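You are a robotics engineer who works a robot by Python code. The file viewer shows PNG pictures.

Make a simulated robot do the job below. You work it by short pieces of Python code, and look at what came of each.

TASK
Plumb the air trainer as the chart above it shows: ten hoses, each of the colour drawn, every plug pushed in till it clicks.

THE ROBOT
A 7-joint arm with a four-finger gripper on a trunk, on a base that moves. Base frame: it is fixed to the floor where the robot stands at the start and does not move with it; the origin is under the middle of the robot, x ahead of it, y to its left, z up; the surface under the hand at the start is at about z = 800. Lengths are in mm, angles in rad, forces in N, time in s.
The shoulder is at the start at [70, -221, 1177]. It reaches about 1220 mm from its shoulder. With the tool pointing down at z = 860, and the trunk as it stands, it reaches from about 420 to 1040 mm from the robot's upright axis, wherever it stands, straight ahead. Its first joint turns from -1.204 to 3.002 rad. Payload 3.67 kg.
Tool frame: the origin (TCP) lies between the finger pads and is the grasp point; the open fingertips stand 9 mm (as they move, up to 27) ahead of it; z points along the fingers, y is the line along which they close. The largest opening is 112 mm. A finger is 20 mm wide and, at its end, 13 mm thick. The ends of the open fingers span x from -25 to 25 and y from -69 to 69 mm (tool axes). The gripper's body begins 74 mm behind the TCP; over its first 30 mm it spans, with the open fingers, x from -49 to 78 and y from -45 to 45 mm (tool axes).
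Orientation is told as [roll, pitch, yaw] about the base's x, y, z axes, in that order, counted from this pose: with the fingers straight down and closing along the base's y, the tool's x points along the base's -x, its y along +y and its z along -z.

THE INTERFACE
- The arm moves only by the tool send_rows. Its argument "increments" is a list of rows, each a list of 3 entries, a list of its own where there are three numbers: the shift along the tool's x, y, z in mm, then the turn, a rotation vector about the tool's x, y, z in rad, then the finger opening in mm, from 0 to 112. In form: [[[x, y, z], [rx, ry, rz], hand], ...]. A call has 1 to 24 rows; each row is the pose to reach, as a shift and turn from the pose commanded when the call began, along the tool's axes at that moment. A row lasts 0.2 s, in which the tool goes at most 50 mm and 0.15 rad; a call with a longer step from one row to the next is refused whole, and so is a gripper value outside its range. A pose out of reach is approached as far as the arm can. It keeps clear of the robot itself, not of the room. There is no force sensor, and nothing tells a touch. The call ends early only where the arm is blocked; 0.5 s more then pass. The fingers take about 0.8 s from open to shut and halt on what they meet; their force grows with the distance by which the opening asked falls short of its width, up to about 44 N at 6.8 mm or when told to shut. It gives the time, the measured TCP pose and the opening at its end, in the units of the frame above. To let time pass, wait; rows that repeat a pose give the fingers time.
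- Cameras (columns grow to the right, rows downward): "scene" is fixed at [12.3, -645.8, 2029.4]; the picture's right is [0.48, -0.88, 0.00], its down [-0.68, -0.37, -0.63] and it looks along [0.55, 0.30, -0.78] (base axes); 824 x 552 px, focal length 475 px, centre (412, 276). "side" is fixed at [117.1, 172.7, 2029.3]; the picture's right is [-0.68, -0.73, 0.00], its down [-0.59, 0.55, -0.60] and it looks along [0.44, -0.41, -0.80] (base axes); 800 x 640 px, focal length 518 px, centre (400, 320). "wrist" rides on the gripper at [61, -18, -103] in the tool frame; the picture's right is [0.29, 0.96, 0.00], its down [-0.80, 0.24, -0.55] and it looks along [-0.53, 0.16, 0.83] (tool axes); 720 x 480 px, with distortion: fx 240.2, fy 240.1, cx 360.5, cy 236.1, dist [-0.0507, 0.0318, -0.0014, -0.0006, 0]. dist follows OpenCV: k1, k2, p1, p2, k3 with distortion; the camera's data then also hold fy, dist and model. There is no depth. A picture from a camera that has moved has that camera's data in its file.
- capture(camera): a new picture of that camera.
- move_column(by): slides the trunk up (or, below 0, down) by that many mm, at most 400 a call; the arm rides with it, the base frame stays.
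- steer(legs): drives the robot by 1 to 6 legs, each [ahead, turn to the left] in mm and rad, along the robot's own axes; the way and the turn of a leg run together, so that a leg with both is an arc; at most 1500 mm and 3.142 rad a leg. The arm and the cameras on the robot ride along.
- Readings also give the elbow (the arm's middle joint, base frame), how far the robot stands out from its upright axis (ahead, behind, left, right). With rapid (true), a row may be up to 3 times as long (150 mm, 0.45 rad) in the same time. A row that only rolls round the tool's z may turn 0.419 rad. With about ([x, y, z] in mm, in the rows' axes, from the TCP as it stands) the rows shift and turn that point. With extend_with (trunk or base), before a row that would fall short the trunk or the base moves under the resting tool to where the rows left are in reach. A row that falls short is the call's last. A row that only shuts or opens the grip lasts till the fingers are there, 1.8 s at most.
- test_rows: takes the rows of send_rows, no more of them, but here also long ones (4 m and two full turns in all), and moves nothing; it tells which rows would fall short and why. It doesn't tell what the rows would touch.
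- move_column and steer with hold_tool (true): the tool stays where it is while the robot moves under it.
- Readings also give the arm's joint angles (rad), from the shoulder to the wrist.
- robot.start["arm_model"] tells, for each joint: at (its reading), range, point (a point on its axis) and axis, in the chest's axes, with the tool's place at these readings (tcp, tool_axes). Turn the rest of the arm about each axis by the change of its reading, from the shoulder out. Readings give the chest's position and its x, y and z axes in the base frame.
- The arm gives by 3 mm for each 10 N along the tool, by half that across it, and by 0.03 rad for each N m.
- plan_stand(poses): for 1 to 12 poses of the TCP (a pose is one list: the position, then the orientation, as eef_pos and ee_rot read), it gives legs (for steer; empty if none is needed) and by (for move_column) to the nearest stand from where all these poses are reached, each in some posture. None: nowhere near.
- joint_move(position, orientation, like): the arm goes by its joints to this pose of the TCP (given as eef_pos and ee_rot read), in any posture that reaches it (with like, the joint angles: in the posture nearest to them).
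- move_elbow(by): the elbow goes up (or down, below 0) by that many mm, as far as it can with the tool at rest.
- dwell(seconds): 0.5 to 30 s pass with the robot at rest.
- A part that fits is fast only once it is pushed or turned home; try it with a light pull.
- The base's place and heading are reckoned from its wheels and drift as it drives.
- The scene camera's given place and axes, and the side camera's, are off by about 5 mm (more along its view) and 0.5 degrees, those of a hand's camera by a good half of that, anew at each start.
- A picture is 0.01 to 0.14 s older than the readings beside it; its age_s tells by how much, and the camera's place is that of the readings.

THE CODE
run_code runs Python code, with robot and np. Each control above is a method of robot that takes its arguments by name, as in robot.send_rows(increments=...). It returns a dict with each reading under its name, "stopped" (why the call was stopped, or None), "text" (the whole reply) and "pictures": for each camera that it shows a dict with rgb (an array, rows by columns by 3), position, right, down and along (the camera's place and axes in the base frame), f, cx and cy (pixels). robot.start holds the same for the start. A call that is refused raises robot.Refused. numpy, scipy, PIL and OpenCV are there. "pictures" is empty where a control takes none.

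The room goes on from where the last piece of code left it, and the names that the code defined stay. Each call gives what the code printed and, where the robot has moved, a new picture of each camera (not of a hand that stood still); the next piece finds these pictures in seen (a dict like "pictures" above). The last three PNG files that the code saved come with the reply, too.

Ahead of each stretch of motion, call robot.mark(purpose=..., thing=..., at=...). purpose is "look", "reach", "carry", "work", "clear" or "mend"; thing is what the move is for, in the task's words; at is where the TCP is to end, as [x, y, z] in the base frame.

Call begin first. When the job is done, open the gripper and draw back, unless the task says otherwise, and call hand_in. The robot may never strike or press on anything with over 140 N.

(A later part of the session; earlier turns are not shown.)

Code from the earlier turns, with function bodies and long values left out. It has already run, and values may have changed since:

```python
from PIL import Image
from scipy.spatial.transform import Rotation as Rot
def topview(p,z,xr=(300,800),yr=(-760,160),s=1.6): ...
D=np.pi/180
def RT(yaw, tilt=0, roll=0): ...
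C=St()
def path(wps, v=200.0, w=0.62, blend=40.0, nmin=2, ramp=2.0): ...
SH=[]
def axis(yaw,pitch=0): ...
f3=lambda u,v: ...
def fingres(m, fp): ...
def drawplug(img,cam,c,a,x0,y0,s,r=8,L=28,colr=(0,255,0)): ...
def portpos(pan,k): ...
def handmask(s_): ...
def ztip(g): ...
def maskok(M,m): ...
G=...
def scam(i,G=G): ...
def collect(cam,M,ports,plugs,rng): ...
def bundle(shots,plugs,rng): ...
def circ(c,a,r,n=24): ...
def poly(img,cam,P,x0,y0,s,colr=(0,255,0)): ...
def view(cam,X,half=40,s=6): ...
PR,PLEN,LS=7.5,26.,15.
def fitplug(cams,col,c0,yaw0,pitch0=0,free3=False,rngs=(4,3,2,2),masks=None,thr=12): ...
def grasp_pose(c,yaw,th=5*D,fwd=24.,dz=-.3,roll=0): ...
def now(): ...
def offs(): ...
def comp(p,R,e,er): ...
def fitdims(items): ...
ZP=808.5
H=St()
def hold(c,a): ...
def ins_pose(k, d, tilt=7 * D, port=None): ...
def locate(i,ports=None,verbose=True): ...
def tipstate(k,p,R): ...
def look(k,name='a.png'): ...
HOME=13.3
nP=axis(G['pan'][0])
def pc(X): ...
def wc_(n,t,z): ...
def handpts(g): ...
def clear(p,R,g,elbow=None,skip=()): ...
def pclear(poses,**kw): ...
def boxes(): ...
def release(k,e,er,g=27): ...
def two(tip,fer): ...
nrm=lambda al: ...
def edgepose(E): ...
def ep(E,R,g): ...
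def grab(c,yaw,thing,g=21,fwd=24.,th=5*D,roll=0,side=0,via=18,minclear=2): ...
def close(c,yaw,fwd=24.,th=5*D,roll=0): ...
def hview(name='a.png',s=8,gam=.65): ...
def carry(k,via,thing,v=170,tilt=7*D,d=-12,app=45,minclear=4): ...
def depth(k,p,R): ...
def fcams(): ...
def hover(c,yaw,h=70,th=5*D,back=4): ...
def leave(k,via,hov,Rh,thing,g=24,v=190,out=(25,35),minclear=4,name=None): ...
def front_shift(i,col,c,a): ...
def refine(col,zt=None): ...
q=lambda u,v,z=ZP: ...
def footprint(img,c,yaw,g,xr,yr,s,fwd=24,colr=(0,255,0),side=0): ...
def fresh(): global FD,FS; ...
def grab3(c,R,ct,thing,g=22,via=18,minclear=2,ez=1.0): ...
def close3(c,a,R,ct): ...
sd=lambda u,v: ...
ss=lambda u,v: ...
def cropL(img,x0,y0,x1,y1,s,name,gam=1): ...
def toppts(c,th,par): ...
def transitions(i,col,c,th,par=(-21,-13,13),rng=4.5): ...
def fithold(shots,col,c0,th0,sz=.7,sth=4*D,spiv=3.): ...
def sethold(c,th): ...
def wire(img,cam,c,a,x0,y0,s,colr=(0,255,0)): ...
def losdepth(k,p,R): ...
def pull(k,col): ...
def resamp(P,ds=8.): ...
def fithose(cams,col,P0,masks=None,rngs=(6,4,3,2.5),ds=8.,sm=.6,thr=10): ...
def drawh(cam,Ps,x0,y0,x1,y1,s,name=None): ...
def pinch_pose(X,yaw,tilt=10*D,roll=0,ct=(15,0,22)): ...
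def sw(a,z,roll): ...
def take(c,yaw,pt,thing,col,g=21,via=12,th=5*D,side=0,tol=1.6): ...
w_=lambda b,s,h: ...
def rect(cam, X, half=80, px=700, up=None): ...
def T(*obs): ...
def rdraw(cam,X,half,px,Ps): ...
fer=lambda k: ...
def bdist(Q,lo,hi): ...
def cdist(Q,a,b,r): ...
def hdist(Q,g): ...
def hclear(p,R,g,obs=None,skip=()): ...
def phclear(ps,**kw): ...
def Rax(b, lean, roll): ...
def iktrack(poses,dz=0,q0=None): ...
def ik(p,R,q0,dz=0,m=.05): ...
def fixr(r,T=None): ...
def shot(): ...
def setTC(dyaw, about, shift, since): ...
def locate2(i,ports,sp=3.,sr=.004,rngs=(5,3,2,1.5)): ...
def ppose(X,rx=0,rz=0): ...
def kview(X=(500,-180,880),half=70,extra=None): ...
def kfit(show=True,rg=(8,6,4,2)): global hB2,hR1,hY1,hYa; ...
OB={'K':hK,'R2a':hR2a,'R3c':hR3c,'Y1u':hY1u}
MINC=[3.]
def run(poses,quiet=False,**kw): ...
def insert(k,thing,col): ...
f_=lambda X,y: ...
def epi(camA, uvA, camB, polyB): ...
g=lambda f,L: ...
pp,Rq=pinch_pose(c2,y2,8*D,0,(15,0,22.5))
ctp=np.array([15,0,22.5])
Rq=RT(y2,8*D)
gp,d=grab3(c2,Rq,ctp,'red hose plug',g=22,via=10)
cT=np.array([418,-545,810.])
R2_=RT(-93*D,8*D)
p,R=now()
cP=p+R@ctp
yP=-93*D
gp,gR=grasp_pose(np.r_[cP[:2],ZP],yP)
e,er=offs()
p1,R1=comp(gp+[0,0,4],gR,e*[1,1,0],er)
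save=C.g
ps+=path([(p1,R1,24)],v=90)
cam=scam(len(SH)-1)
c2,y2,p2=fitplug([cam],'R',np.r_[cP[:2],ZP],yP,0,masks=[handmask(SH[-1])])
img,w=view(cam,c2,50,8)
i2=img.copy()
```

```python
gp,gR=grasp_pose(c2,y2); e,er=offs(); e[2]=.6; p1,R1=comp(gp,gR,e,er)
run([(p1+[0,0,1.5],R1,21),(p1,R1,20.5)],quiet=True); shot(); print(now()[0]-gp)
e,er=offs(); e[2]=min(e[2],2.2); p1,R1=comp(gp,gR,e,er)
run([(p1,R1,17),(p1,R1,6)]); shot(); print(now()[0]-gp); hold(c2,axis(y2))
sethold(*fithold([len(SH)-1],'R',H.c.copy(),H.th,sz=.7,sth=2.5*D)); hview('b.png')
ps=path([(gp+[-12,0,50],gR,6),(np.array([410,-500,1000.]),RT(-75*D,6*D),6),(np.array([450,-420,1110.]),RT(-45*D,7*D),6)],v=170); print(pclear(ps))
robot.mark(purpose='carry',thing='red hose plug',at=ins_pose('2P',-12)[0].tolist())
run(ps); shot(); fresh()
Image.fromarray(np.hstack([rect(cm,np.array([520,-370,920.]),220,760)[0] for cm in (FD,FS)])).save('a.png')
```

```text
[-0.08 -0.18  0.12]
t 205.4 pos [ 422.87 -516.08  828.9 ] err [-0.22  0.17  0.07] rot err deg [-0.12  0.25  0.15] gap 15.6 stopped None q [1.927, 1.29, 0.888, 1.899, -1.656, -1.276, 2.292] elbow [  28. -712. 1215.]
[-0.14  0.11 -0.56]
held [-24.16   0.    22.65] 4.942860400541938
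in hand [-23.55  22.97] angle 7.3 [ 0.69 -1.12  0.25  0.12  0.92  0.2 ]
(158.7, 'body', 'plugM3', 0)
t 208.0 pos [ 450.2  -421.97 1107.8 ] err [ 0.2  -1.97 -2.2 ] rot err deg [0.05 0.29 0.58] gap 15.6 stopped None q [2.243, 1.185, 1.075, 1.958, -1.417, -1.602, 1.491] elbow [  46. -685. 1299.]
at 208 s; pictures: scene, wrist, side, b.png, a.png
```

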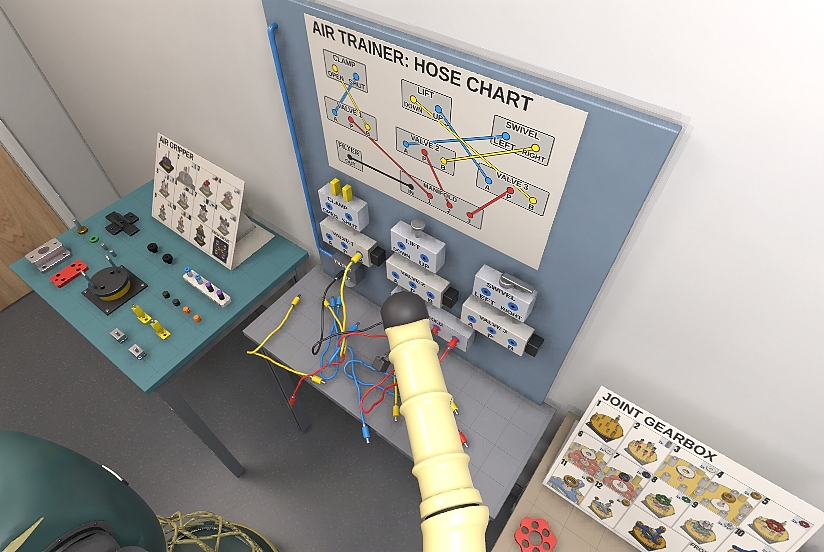

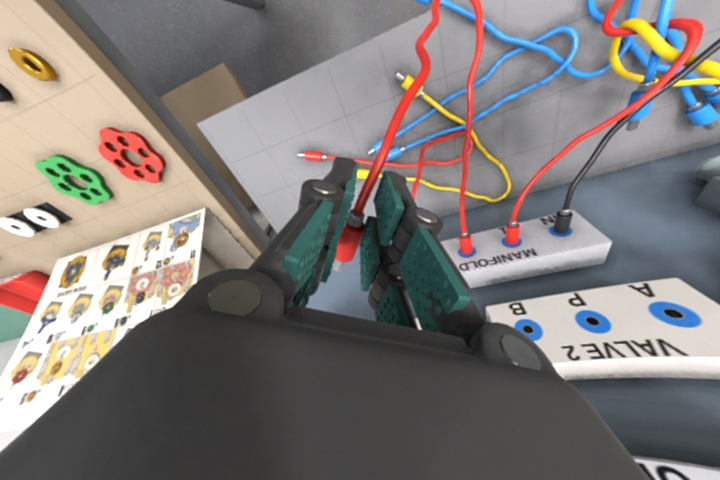

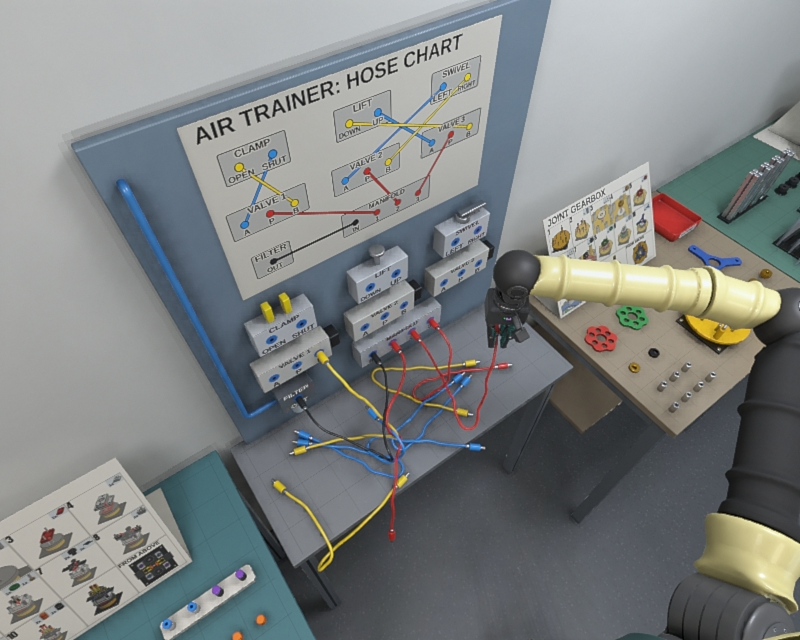

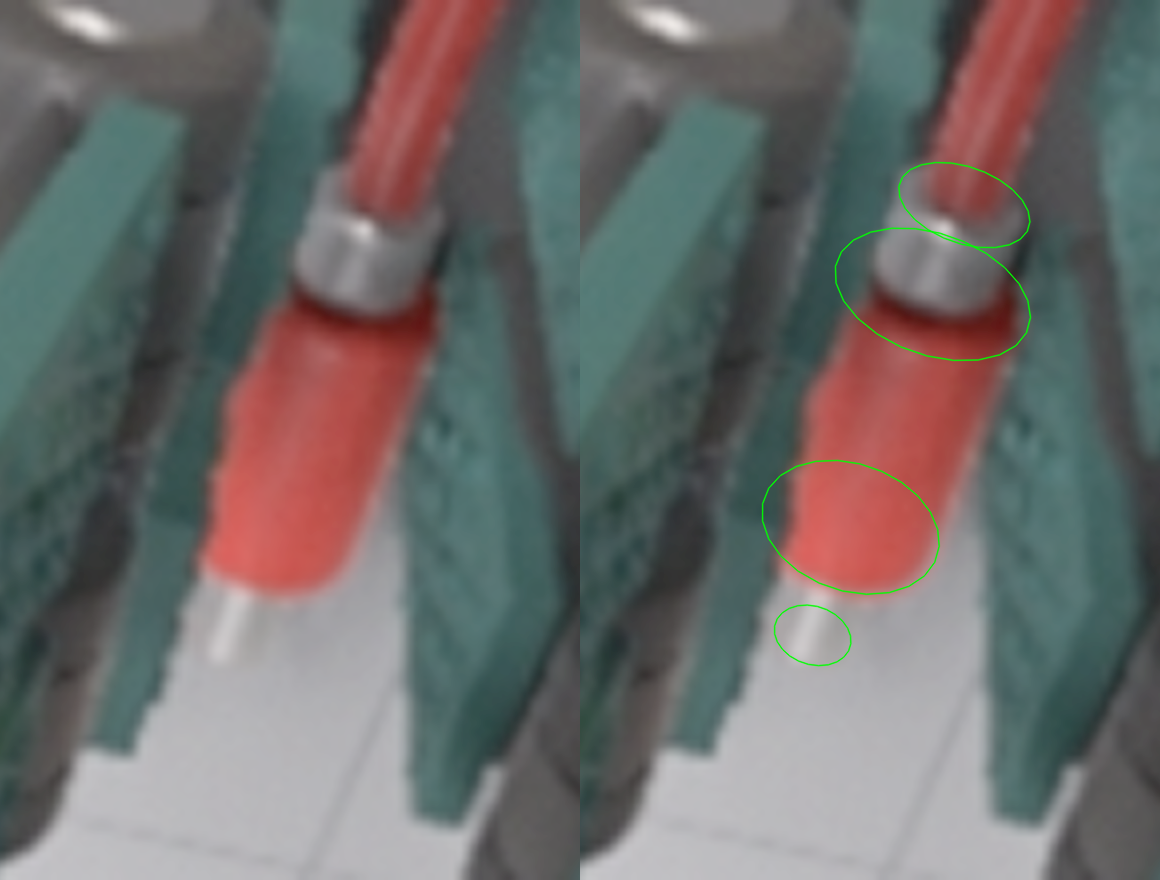

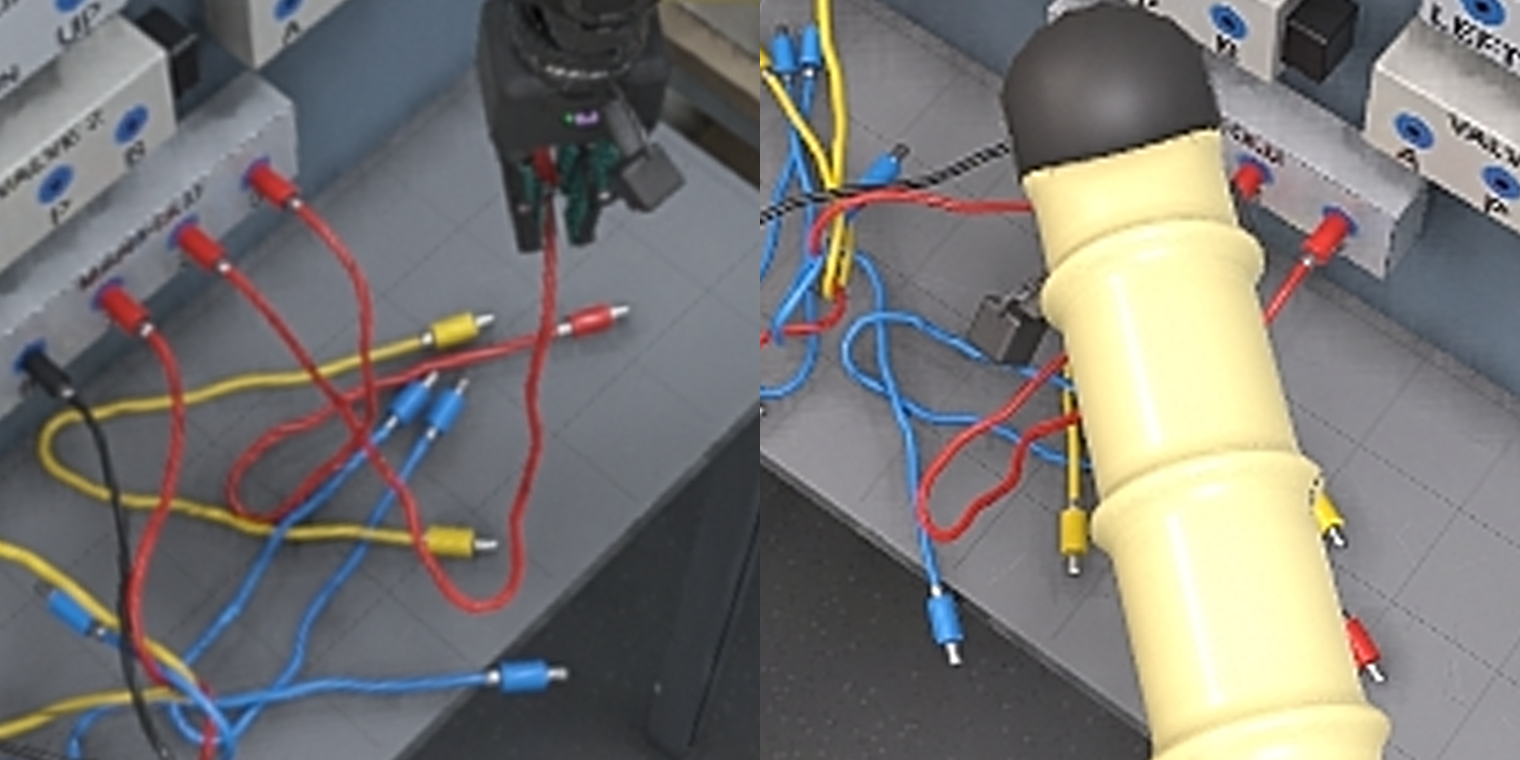

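```python
sethold(*fithold([len(SH)-1],'R',H.c.copy(),H.th,sz=.7,sth=2.5*D))
carry('2P',[(np.array([520,-320,1110.]),RT(-18*D,8*D))],'red hose plug',tilt=H.th+.5*D)
```

```text
in hand [-23.5   22.89] angle 7.0 [ 0.58 -0.63  0.01 -0.07 -0.12  0.02]
9 clearance (31.1, 'bulge', 'top', 8)
t 210.3 pos [ 609.73 -281.33 1088.6 ] err [ 1.72  0.25 -4.26] rot err deg [0.06 0.   0.29] gap 15.6 stopped None q [2.042, 0.817, 1.159, 1.642, -1.358, -1.412, 0.883] elbow [ 207. -578. 1333.]
locate [ 1.16 -1.7   0.46] [-0.01  0.17 -0.23] bias -0.06 [('1A', 28), ('1P', 28), ('OUT', 19), ('2P', 15), ('M2', 18), ('M3', 15), ('3A', 28)] rms 0.28
tip vs 2P depth -8.5 left -1.0 up -4.1 | axis left 0.0 up 0.3 deg
at 210 s; pictures: scene, wrist, side, a.png
```

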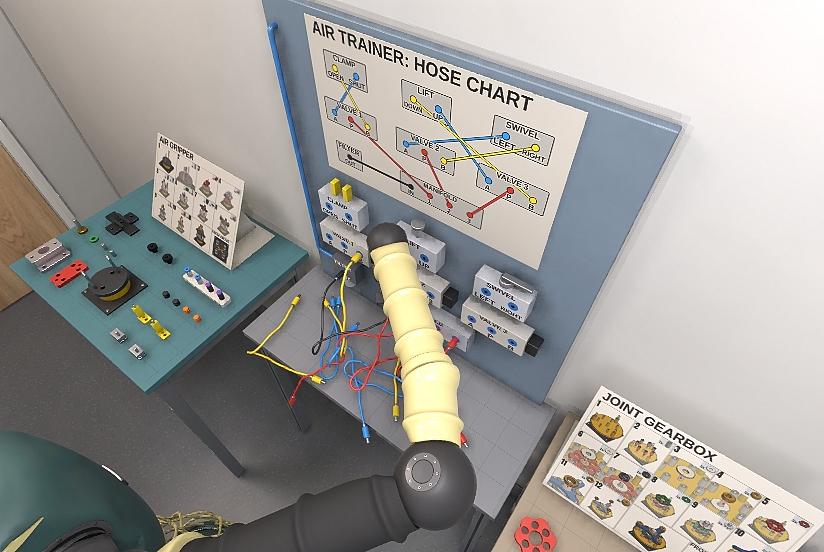

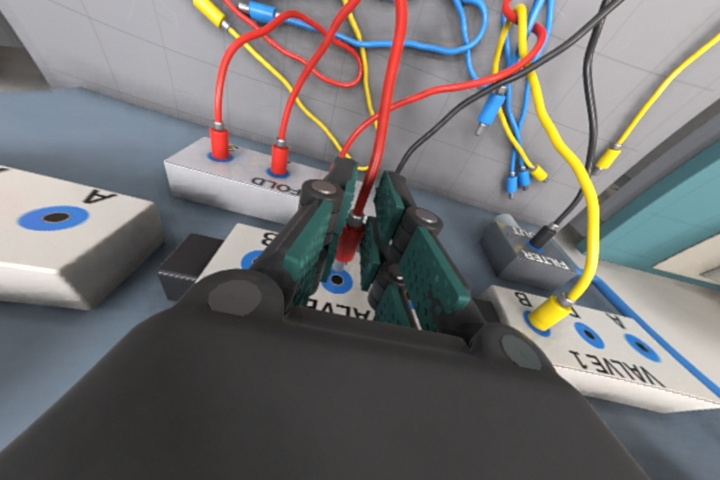

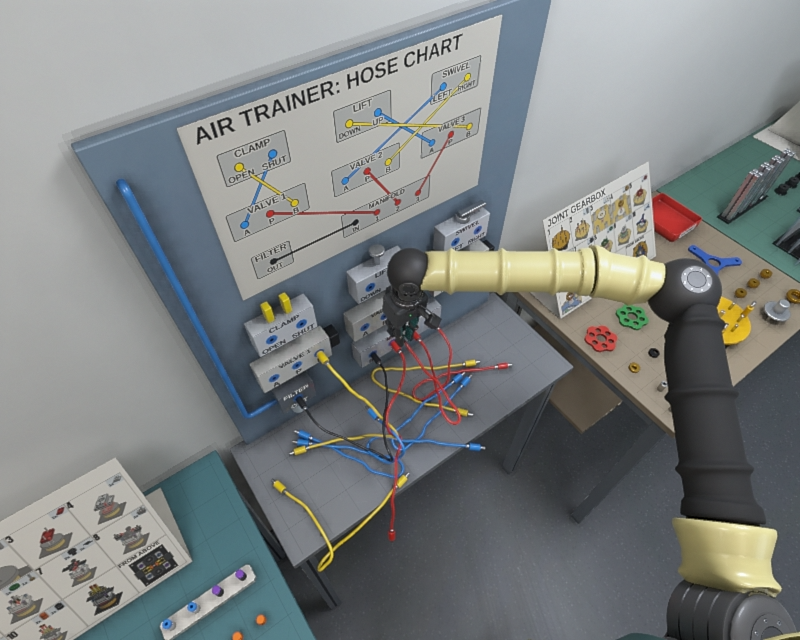

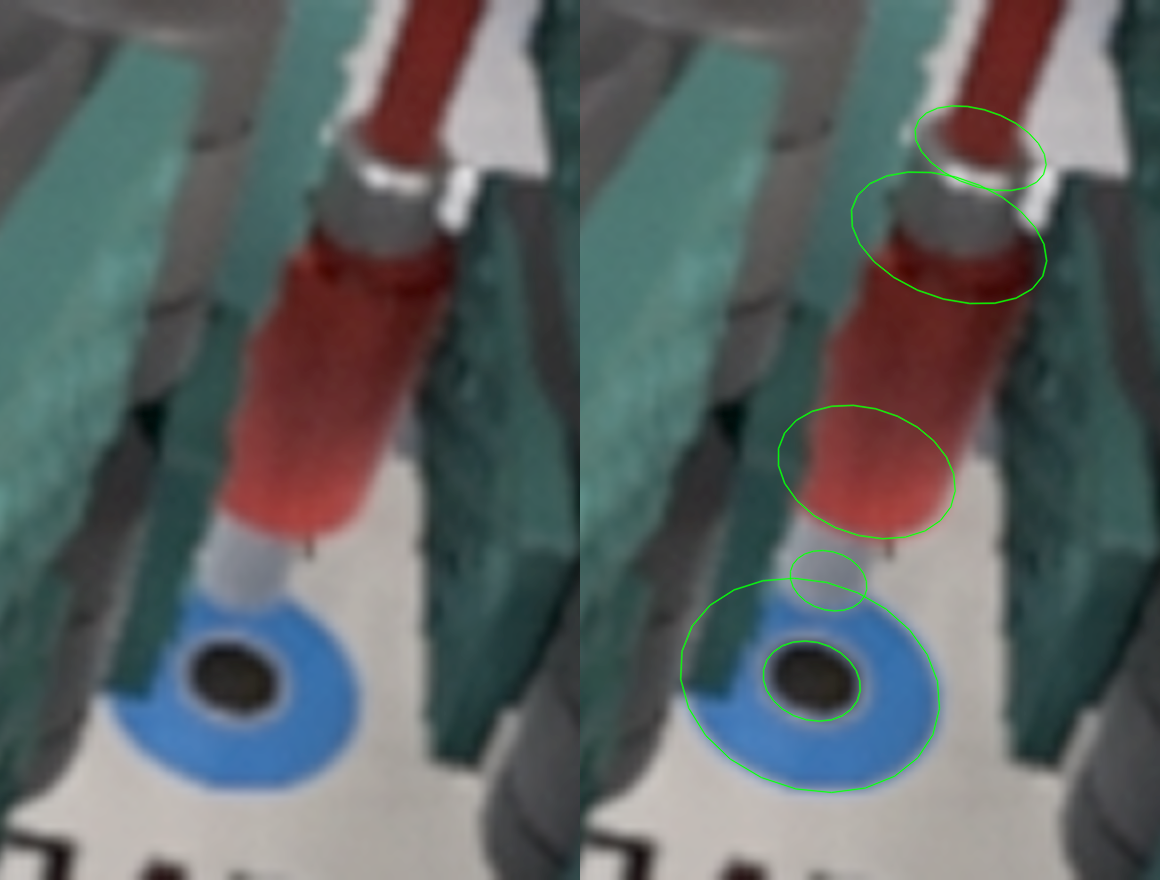

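```python
def lineup(k,thing,d=-4):
    robot.mark(purpose='work',thing=thing,at=ins_pose(k,HOME,H.tilt)[0].tolist())
    MINC[0]=0.
    try: run([(*comp(*ins_pose(k,dd,H.tilt),H.e,H.er),6) for dd in(d-2.5,d)],quiet=True)
    finally: MINC[0]=3.
    shot(); p,R=locate(len(SH)-1); tipstate(k,p,R); look(k)
    H.e=p-C.p; H.er=Rot.from_matrix(R@C.R.T).as_rotvec()
    n=axis(G['pan'][0]); q=p+R@(H.c+H.a*(PLEN/2+LS))-portpos(G['pan'],k); return np.linalg.norm(q-n*(q@n)),q@n
def push(k,thing,col,d0=-.5):
    e,er,tl=H.e,H.er,H.tilt; MINC[0]=0.
    try:
        robot.mark(purpose='work',thing=thing,at=ins_pose(k,HOME,tl)[0].tolist())
        run([(*comp(*ins_pose(k,d,tl),e,er),6) for d in(-8,-4,-.5,3,8,13,16.5,19) if d>=d0],quiet=True); shot()
        p,R=locate(len(SH)-1,verbose=False); tipstate(k,p,R); l=losdepth(k,p,R)
        if abs(l-13.8)>1.5: look(k); print('NOT HOME?',l); return False
        return pull(k,col)
    finally: MINC[0]=3.
off,dep=lineup('2P','red hose plug')
if off<1.3: print(push('2P','red hose plug','R'))
```

```text
locate [ 1.47 -1.53 -0.05] [-0.01  0.07 -0.18] bias -0.05 [('1A', 28), ('1P', 28), ('1B', 18), ('OUT', 18), ('2P', 14), ('M2', 19), ('M3', 17), ('3A', 28)] rms 0.26
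tip vs 2P depth -4.4 left -0.7 up 1.3 | axis left 0.1 up 0.2 deg
at 211 s; pictures: scene, wrist, side, a.png
```

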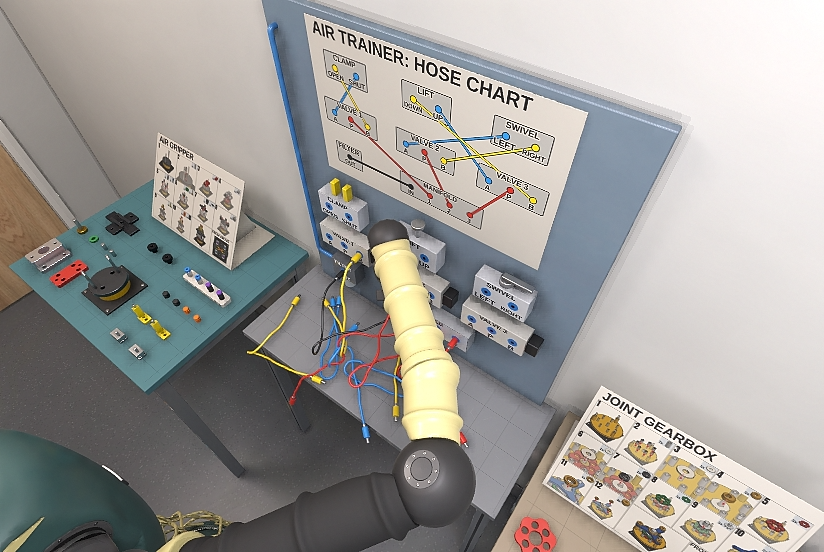

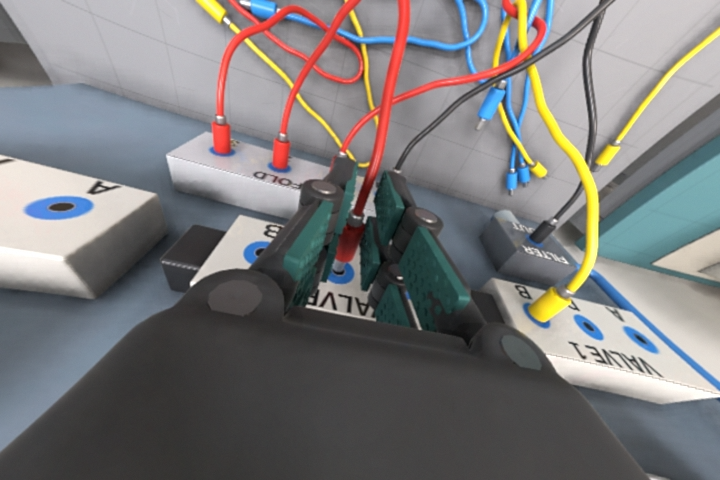

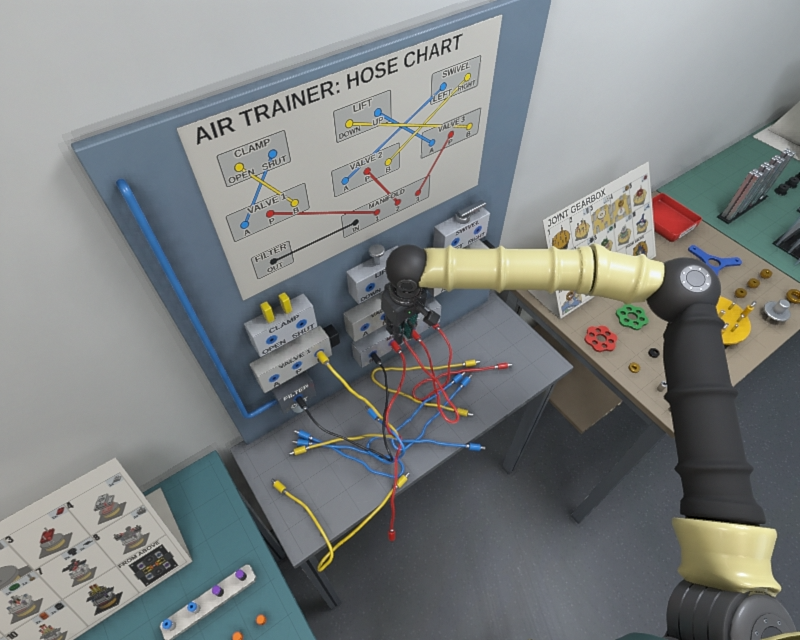

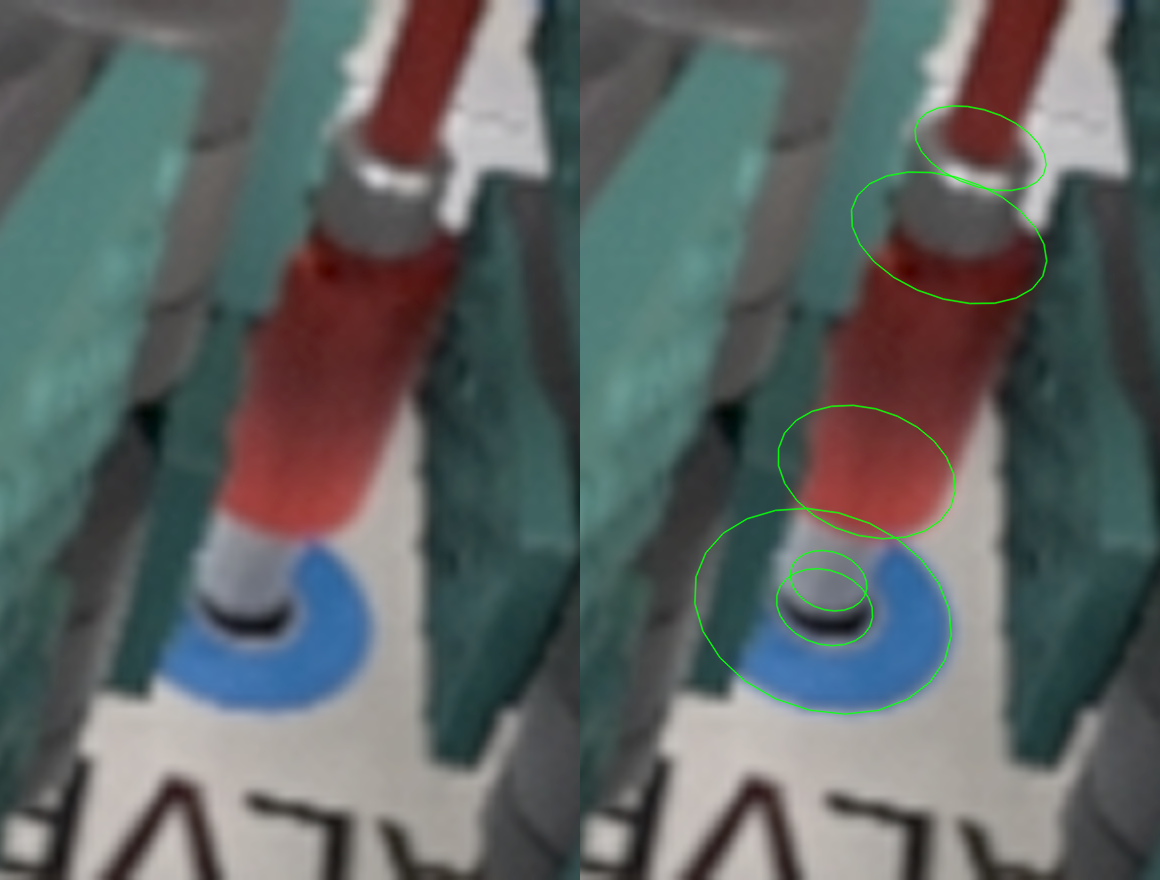

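```python
H.e=H.e+[0,0,-.4]
print(push('2P','red hose plug','R'))
fresh(); Image.fromarray(np.hstack([rect(cm,np.array([520,-370,920.]),220,760)[0] for cm in (FD,FS)])).save('b.png')
```

```text
tip vs 2P depth 12.4 left 0.5 up 0.9 | axis left -0.1 up -0.2 deg
tip vs 2P depth 12.2 left 0.3 up 1.0 | axis left -0.3 up 1.0 deg
holds 12.37 12.21 los 13.28 13.24 gap 15.6
True
at 214 s; pictures: scene, wrist, side, a.png, b.png
```

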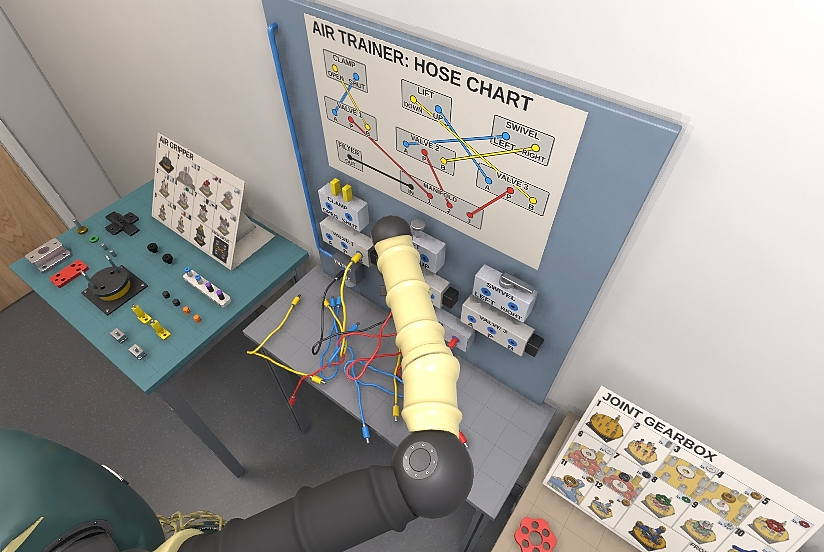

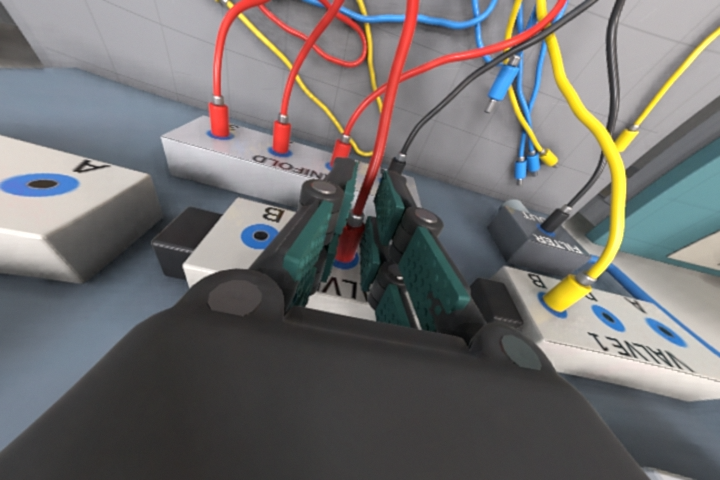

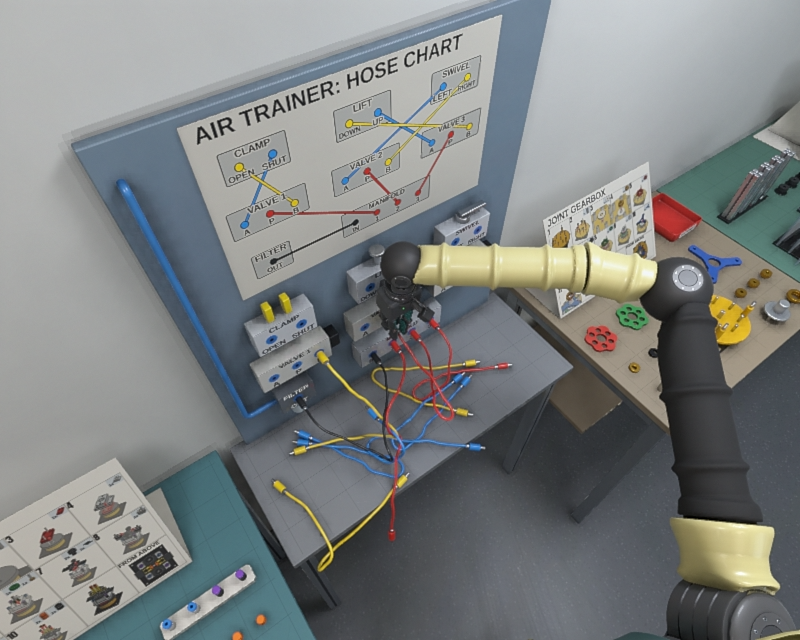

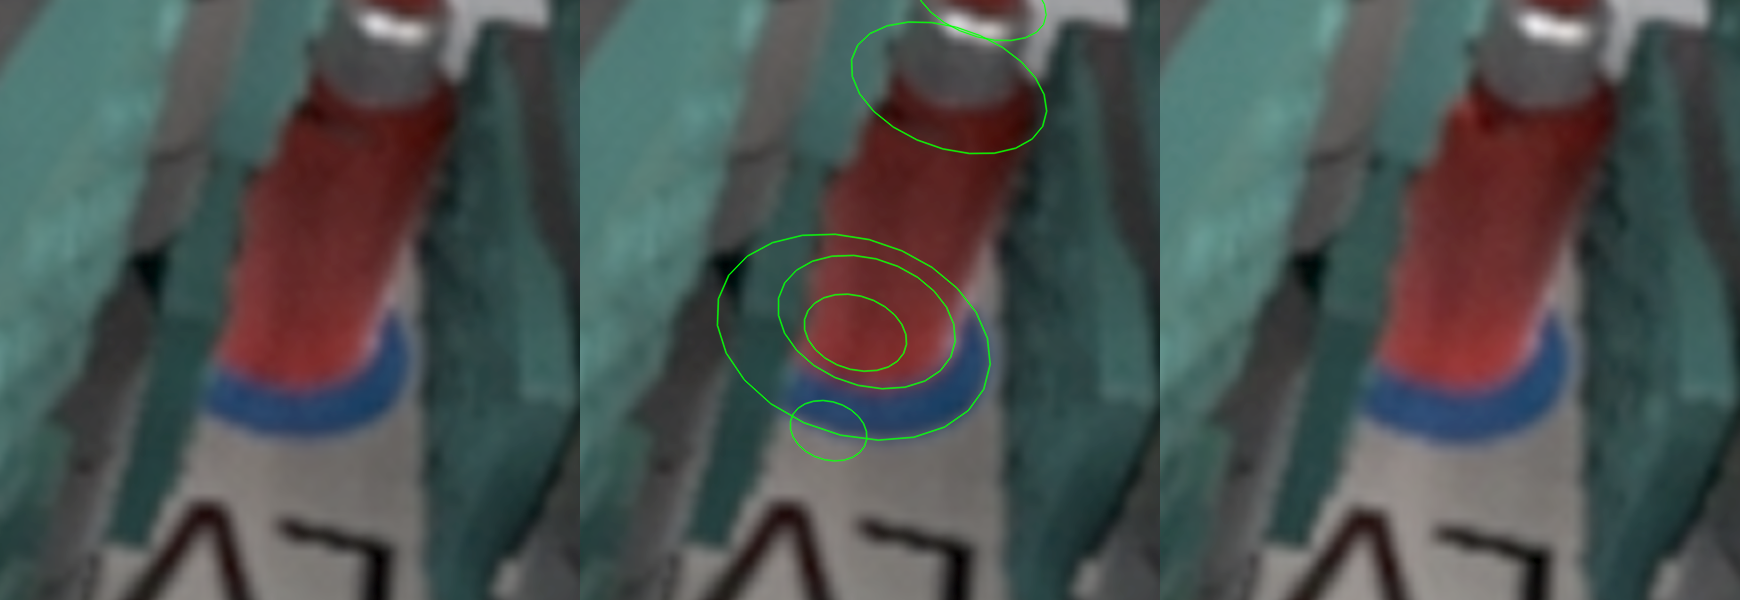

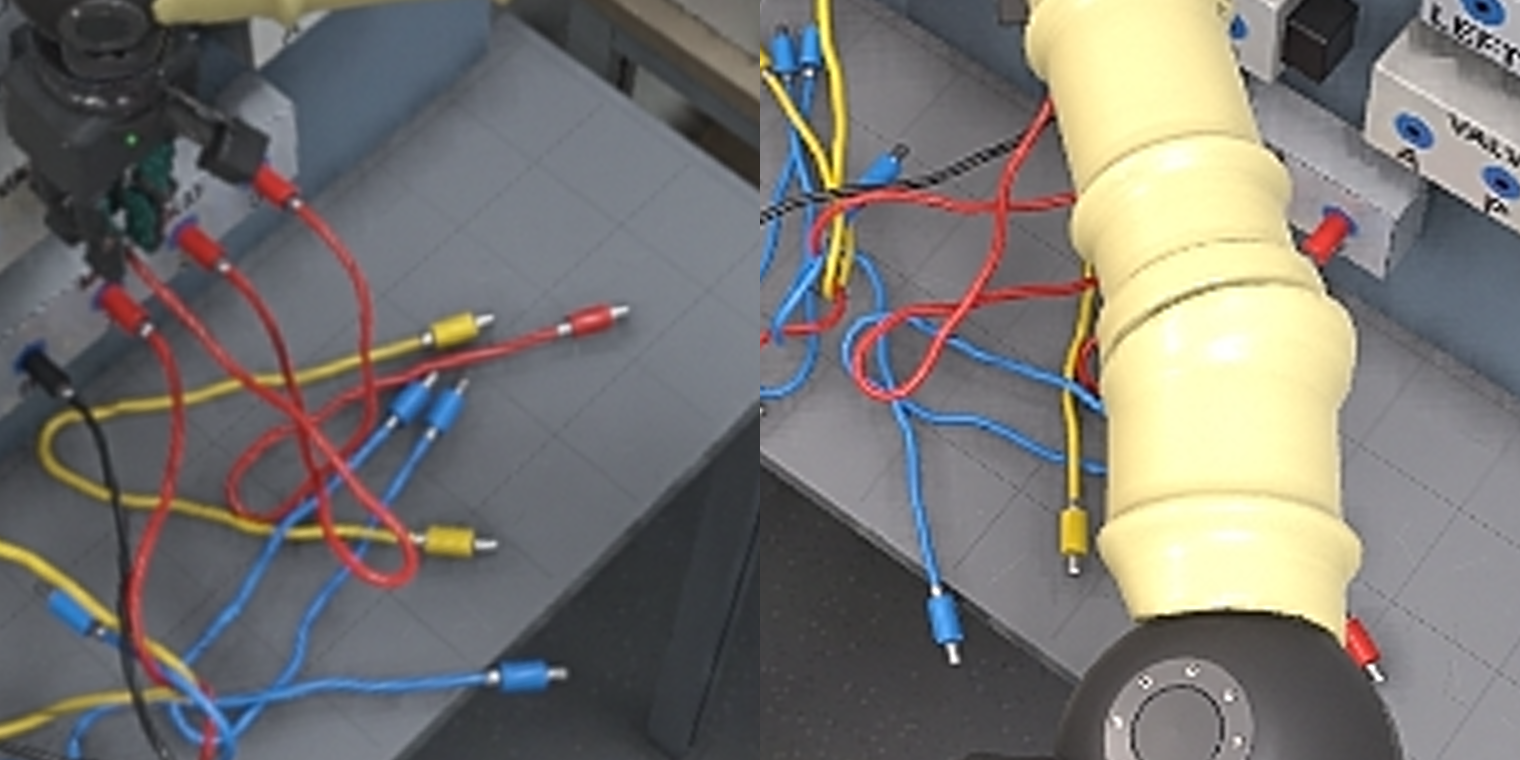

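```python
X0=np.array([520,-370,920.])
_,fD,_=rect(FD,X0,220,760); _,fS,_=rect(FS,X0,220,760)
up=g(fS,[(1050-760,100),(1010-760,170),(1000-760,230),(975-760,290),(945-760,345),(915-760,385),(885-760,398)])
lo=g(fS,[(885-760,398),(858-760,370),(870-760,335),(910-760,312),(980-760,298),(1040-760,290),(1090-760,283)])
for u in [(140,275),(200,335),(260,385),(330,450),(385,510),(412,555)]: print('up',epi(FD,np.array(fD(*u)).ravel(),FS,up))
for u in [(395,582),(350,565),(322,510),(305,440),(290,370),(265,305)]: print('lo',epi(FD,np.array(fD(*u)).ravel(),FS,lo))
cam=scam(len(SH)-1)
Image.fromarray(np.hstack([rect(cm,np.array([540,-380,850.]),130,760)[0] for cm in (FD,scam(len(SH)-6))])).save('a.png'); print(len(SH),[ (i,s['last']['time']) for i,s in enumerate(SH)][-9:])
```

```text
up (array([ 597.75, -277.36, 1055.58]), np.float64(10.766745383406437))
up (array([ 566.7 , -275.76, 1043.21]), np.float64(0.10329109344422693))
up (array([ 531.09, -279.18, 1023.54]), np.float64(0.12246324189320379))
up (array([ 488.33, -282.45,  994.57]), np.float64(0.1301229030321045))
up (array([ 449.01, -278.51,  976.3 ]), np.float64(0.1649662068718731))
up (array([ 423.85, -268.  ,  970.1 ]), np.float64(0.08707388070473207))
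lo (array([ 427.47, -258.01,  949.97]), np.float64(0.03812154784856966))
lo (array([ 444.04, -240.7 ,  978.09]), np.float64(0.08659726969210761))
lo (array([ 475.66, -258.29,  977.35]), np.float64(0.10070241159135411))
lo (array([ 513.84, -292.68,  964.64]), np.float64(0.14582225618847622))
lo (array([ 546.43, -325.01,  959.4 ]), np.float64(3.1389627723760447))
lo (array([ 552.23, -332.21,  988.23]), np.float64(21.01310277188546))
96 [(87, 201.9), (88, 204.0), (89, 204.6), (90, 205.4), (91, 208.0), (92, 210.3), (93, 211.0), (94, 212.5), (95, 213.5)]
at 214 s; pictures: a.png
```

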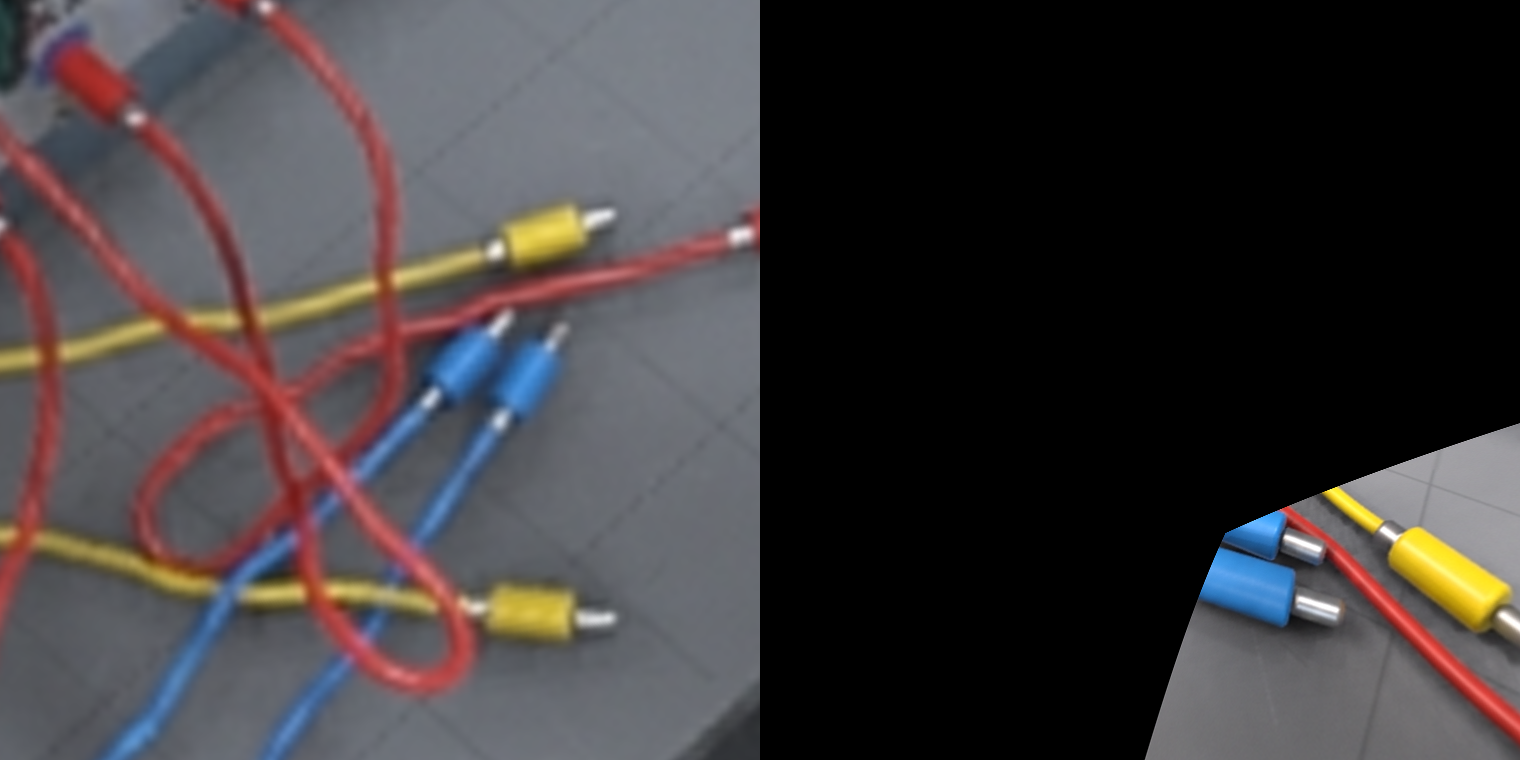

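```python
cam=scam(95); M=handmask(SH[95]); camB=scam(91); MB=handmask(SH[91])
P2=np.array([fer('2P'),fer('2P')-nP*35-[0,0,8],(566.7,-275.8,1043),(531,-279,1023),(488,-282,994),(449,-278.5,976),(425,-268,968),(422,-252,968),(444,-241,975),(476,-258,975),(514,-293,964),(546,-325,955),(585,-350,947),fer('M2')])
P2=fithose([FD,FS,cam],'R',P2,masks=[None,None,M],rngs=(6,4,3,2.5)); OB['R2']=P2; OB.pop('R2a',None)
P3=np.array([fer('M3'),fer('M3')-nP*30,(560,-415,921),(540,-403,897),(527,-392,870),(527,-370,845),(535,-345,825),(545,-318,812),(565,-300,805),(590,-315,808),(592,-345,808),(575,-385,806),(550,-432,804),(520,-480,804),(490,-525,807)])
P3=fithose([FD,cam,camB],'R',P3,masks=[None,M,MB],rngs=(10,8,6,4,3,2.5)); OB['R3c']=P3
print(np.round(P2[::3]).astype(int).tolist()); print(np.round(P3[::2]).astype(int).tolist())
Image.fromarray(np.hstack([rdraw(cm,np.array([540,-350,900.]),170,600,[P2,P3]) for cm in (FD,FS,cam)])).save('a.png')
```

```text
hose R N 66 seen [61, 47, 27] len 519
hose R N 68 seen [67, 39, 46] len 521
[[637, -286, 1077], [615, -281, 1068], [594, -279, 1058], [573, -278, 1047], [552, -275, 1037], [532, -277, 1023], [514, -283, 1009], [493, -283, 996], [472, -278, 986], [449, -276, 976], [427, -269, 969], [421, -252, 972], [439, -241, 979], [463, -249, 980], [482, -265, 976], [500, -280, 969], [517, -294, 962], [533, -310, 955], [551, -326, 950], [569, -341, 947], [589, -354, 945], [612, -362, 947]]
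[[621, -423, 948], [606, -423, 945], [592, -421, 940], [579, -418, 934], [567, -414, 926], [557, -407, 916], [551, -398, 904], [545, -391, 892], [539, -385, 880], [534, -380, 868], [532, -374, 856], [532, -367, 844], [536, -357, 833], [542, -345, 824], [547, -331, 815], [551, -317, 807], [560, -305, 802], [573, -300, 803], [585, -304, 807], [590, -318, 812], [589, -335, 815], [584, -352, 816], [577, -366, 815], [571, -380, 815], [567, -395, 814], [561, -410, 812], [554, -424, 812], [545, -437, 813], [536, -450, 815], [526, -463, 816], [516, -475, 816], [507, -489, 815], [499, -502, 814], [492, -516, 812]]
at 214 s; pictures: a.png
```

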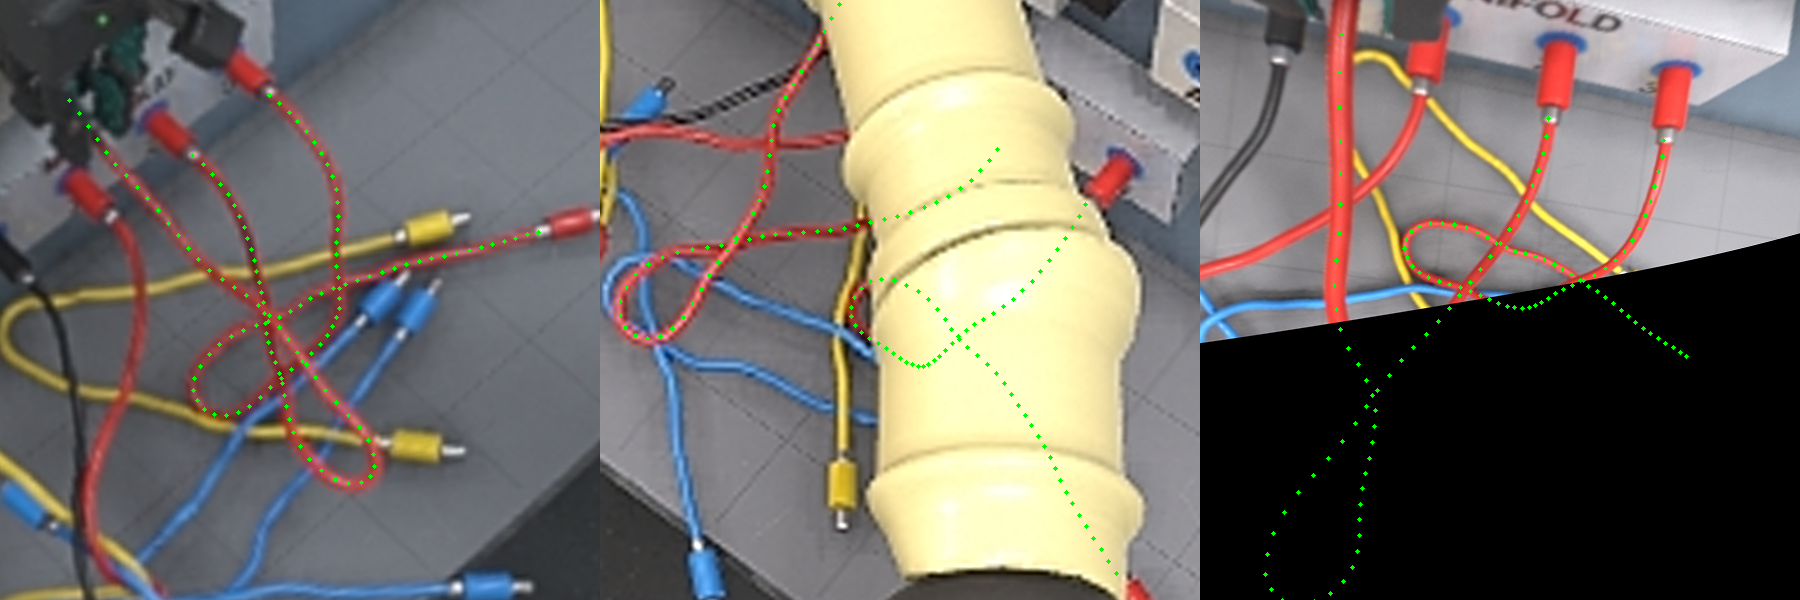

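```python
c3,y3,_=fitplug([FD,scam(90),scam(88)],'R',np.array([478,-540,ZP]),-125*D,0,masks=[None,handmask(SH[90]),handmask(SH[88])])
hov,Rh=hover(c3,y3,45)
via=[(np.array([545,-420,1120.]),RT(-55*D,6*D)),(np.array([500,-515,990.]),RT(-110*D,5*D))]
p,R=comp(*ins_pose('2P',H.home,H.tilt),H.e,H.er); save=(C.p,C.R,C.g); C.p,C.R,C.g=p,R,27
ps=path([(p-nP*25+[0,0,35],R,27)]+[(a,b,24) for a,b in via]+[(hov,Rh,24)],v=190); C.p,C.R,C.g=save
print(phclear(ps[3:],obs={k:OB[k] for k in('R2','R3c')}))
leave('2P',via,hov,Rh,'red hose plug',name='red hose plug')
cam=scam(len(SH)-1); fresh()
c3,y3,_=fitplug([cam],'R',c3,y3,0,masks=[handmask(SH[-1])])
img,w=view(cam,c3,60,7); i2=img.copy(); wire(img,cam,c3,axis(y3,0),*w)
Image.fromarray(np.hstack([i2,img])).save('a.png')
```

```text
plug [ 477.15 -542.45  808.5 ] yaw -124.6 pitch 0.0 n [26, 0, 0] rms 0.37
(29.3, 'tip', 'R3c', 16)
20 clearance (40.5, 'bulge', 'top', 0)
t 218.9 pos [ 492.98 -517.2   873.3 ] err [ 1.29 -1.09 -1.24] rot err deg [0.16 0.31 0.37] gap 24.1 stopped None q [1.969, 1.152, 0.89, 1.724, -1.492, -1.321, 2.676] elbow [  86. -685. 1246.]
plug [ 476.93 -540.29  808.5 ] yaw -123.4 pitch -0.0 n [14] rms 0.10
at 219 s; pictures: scene, wrist, side, a.png
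```

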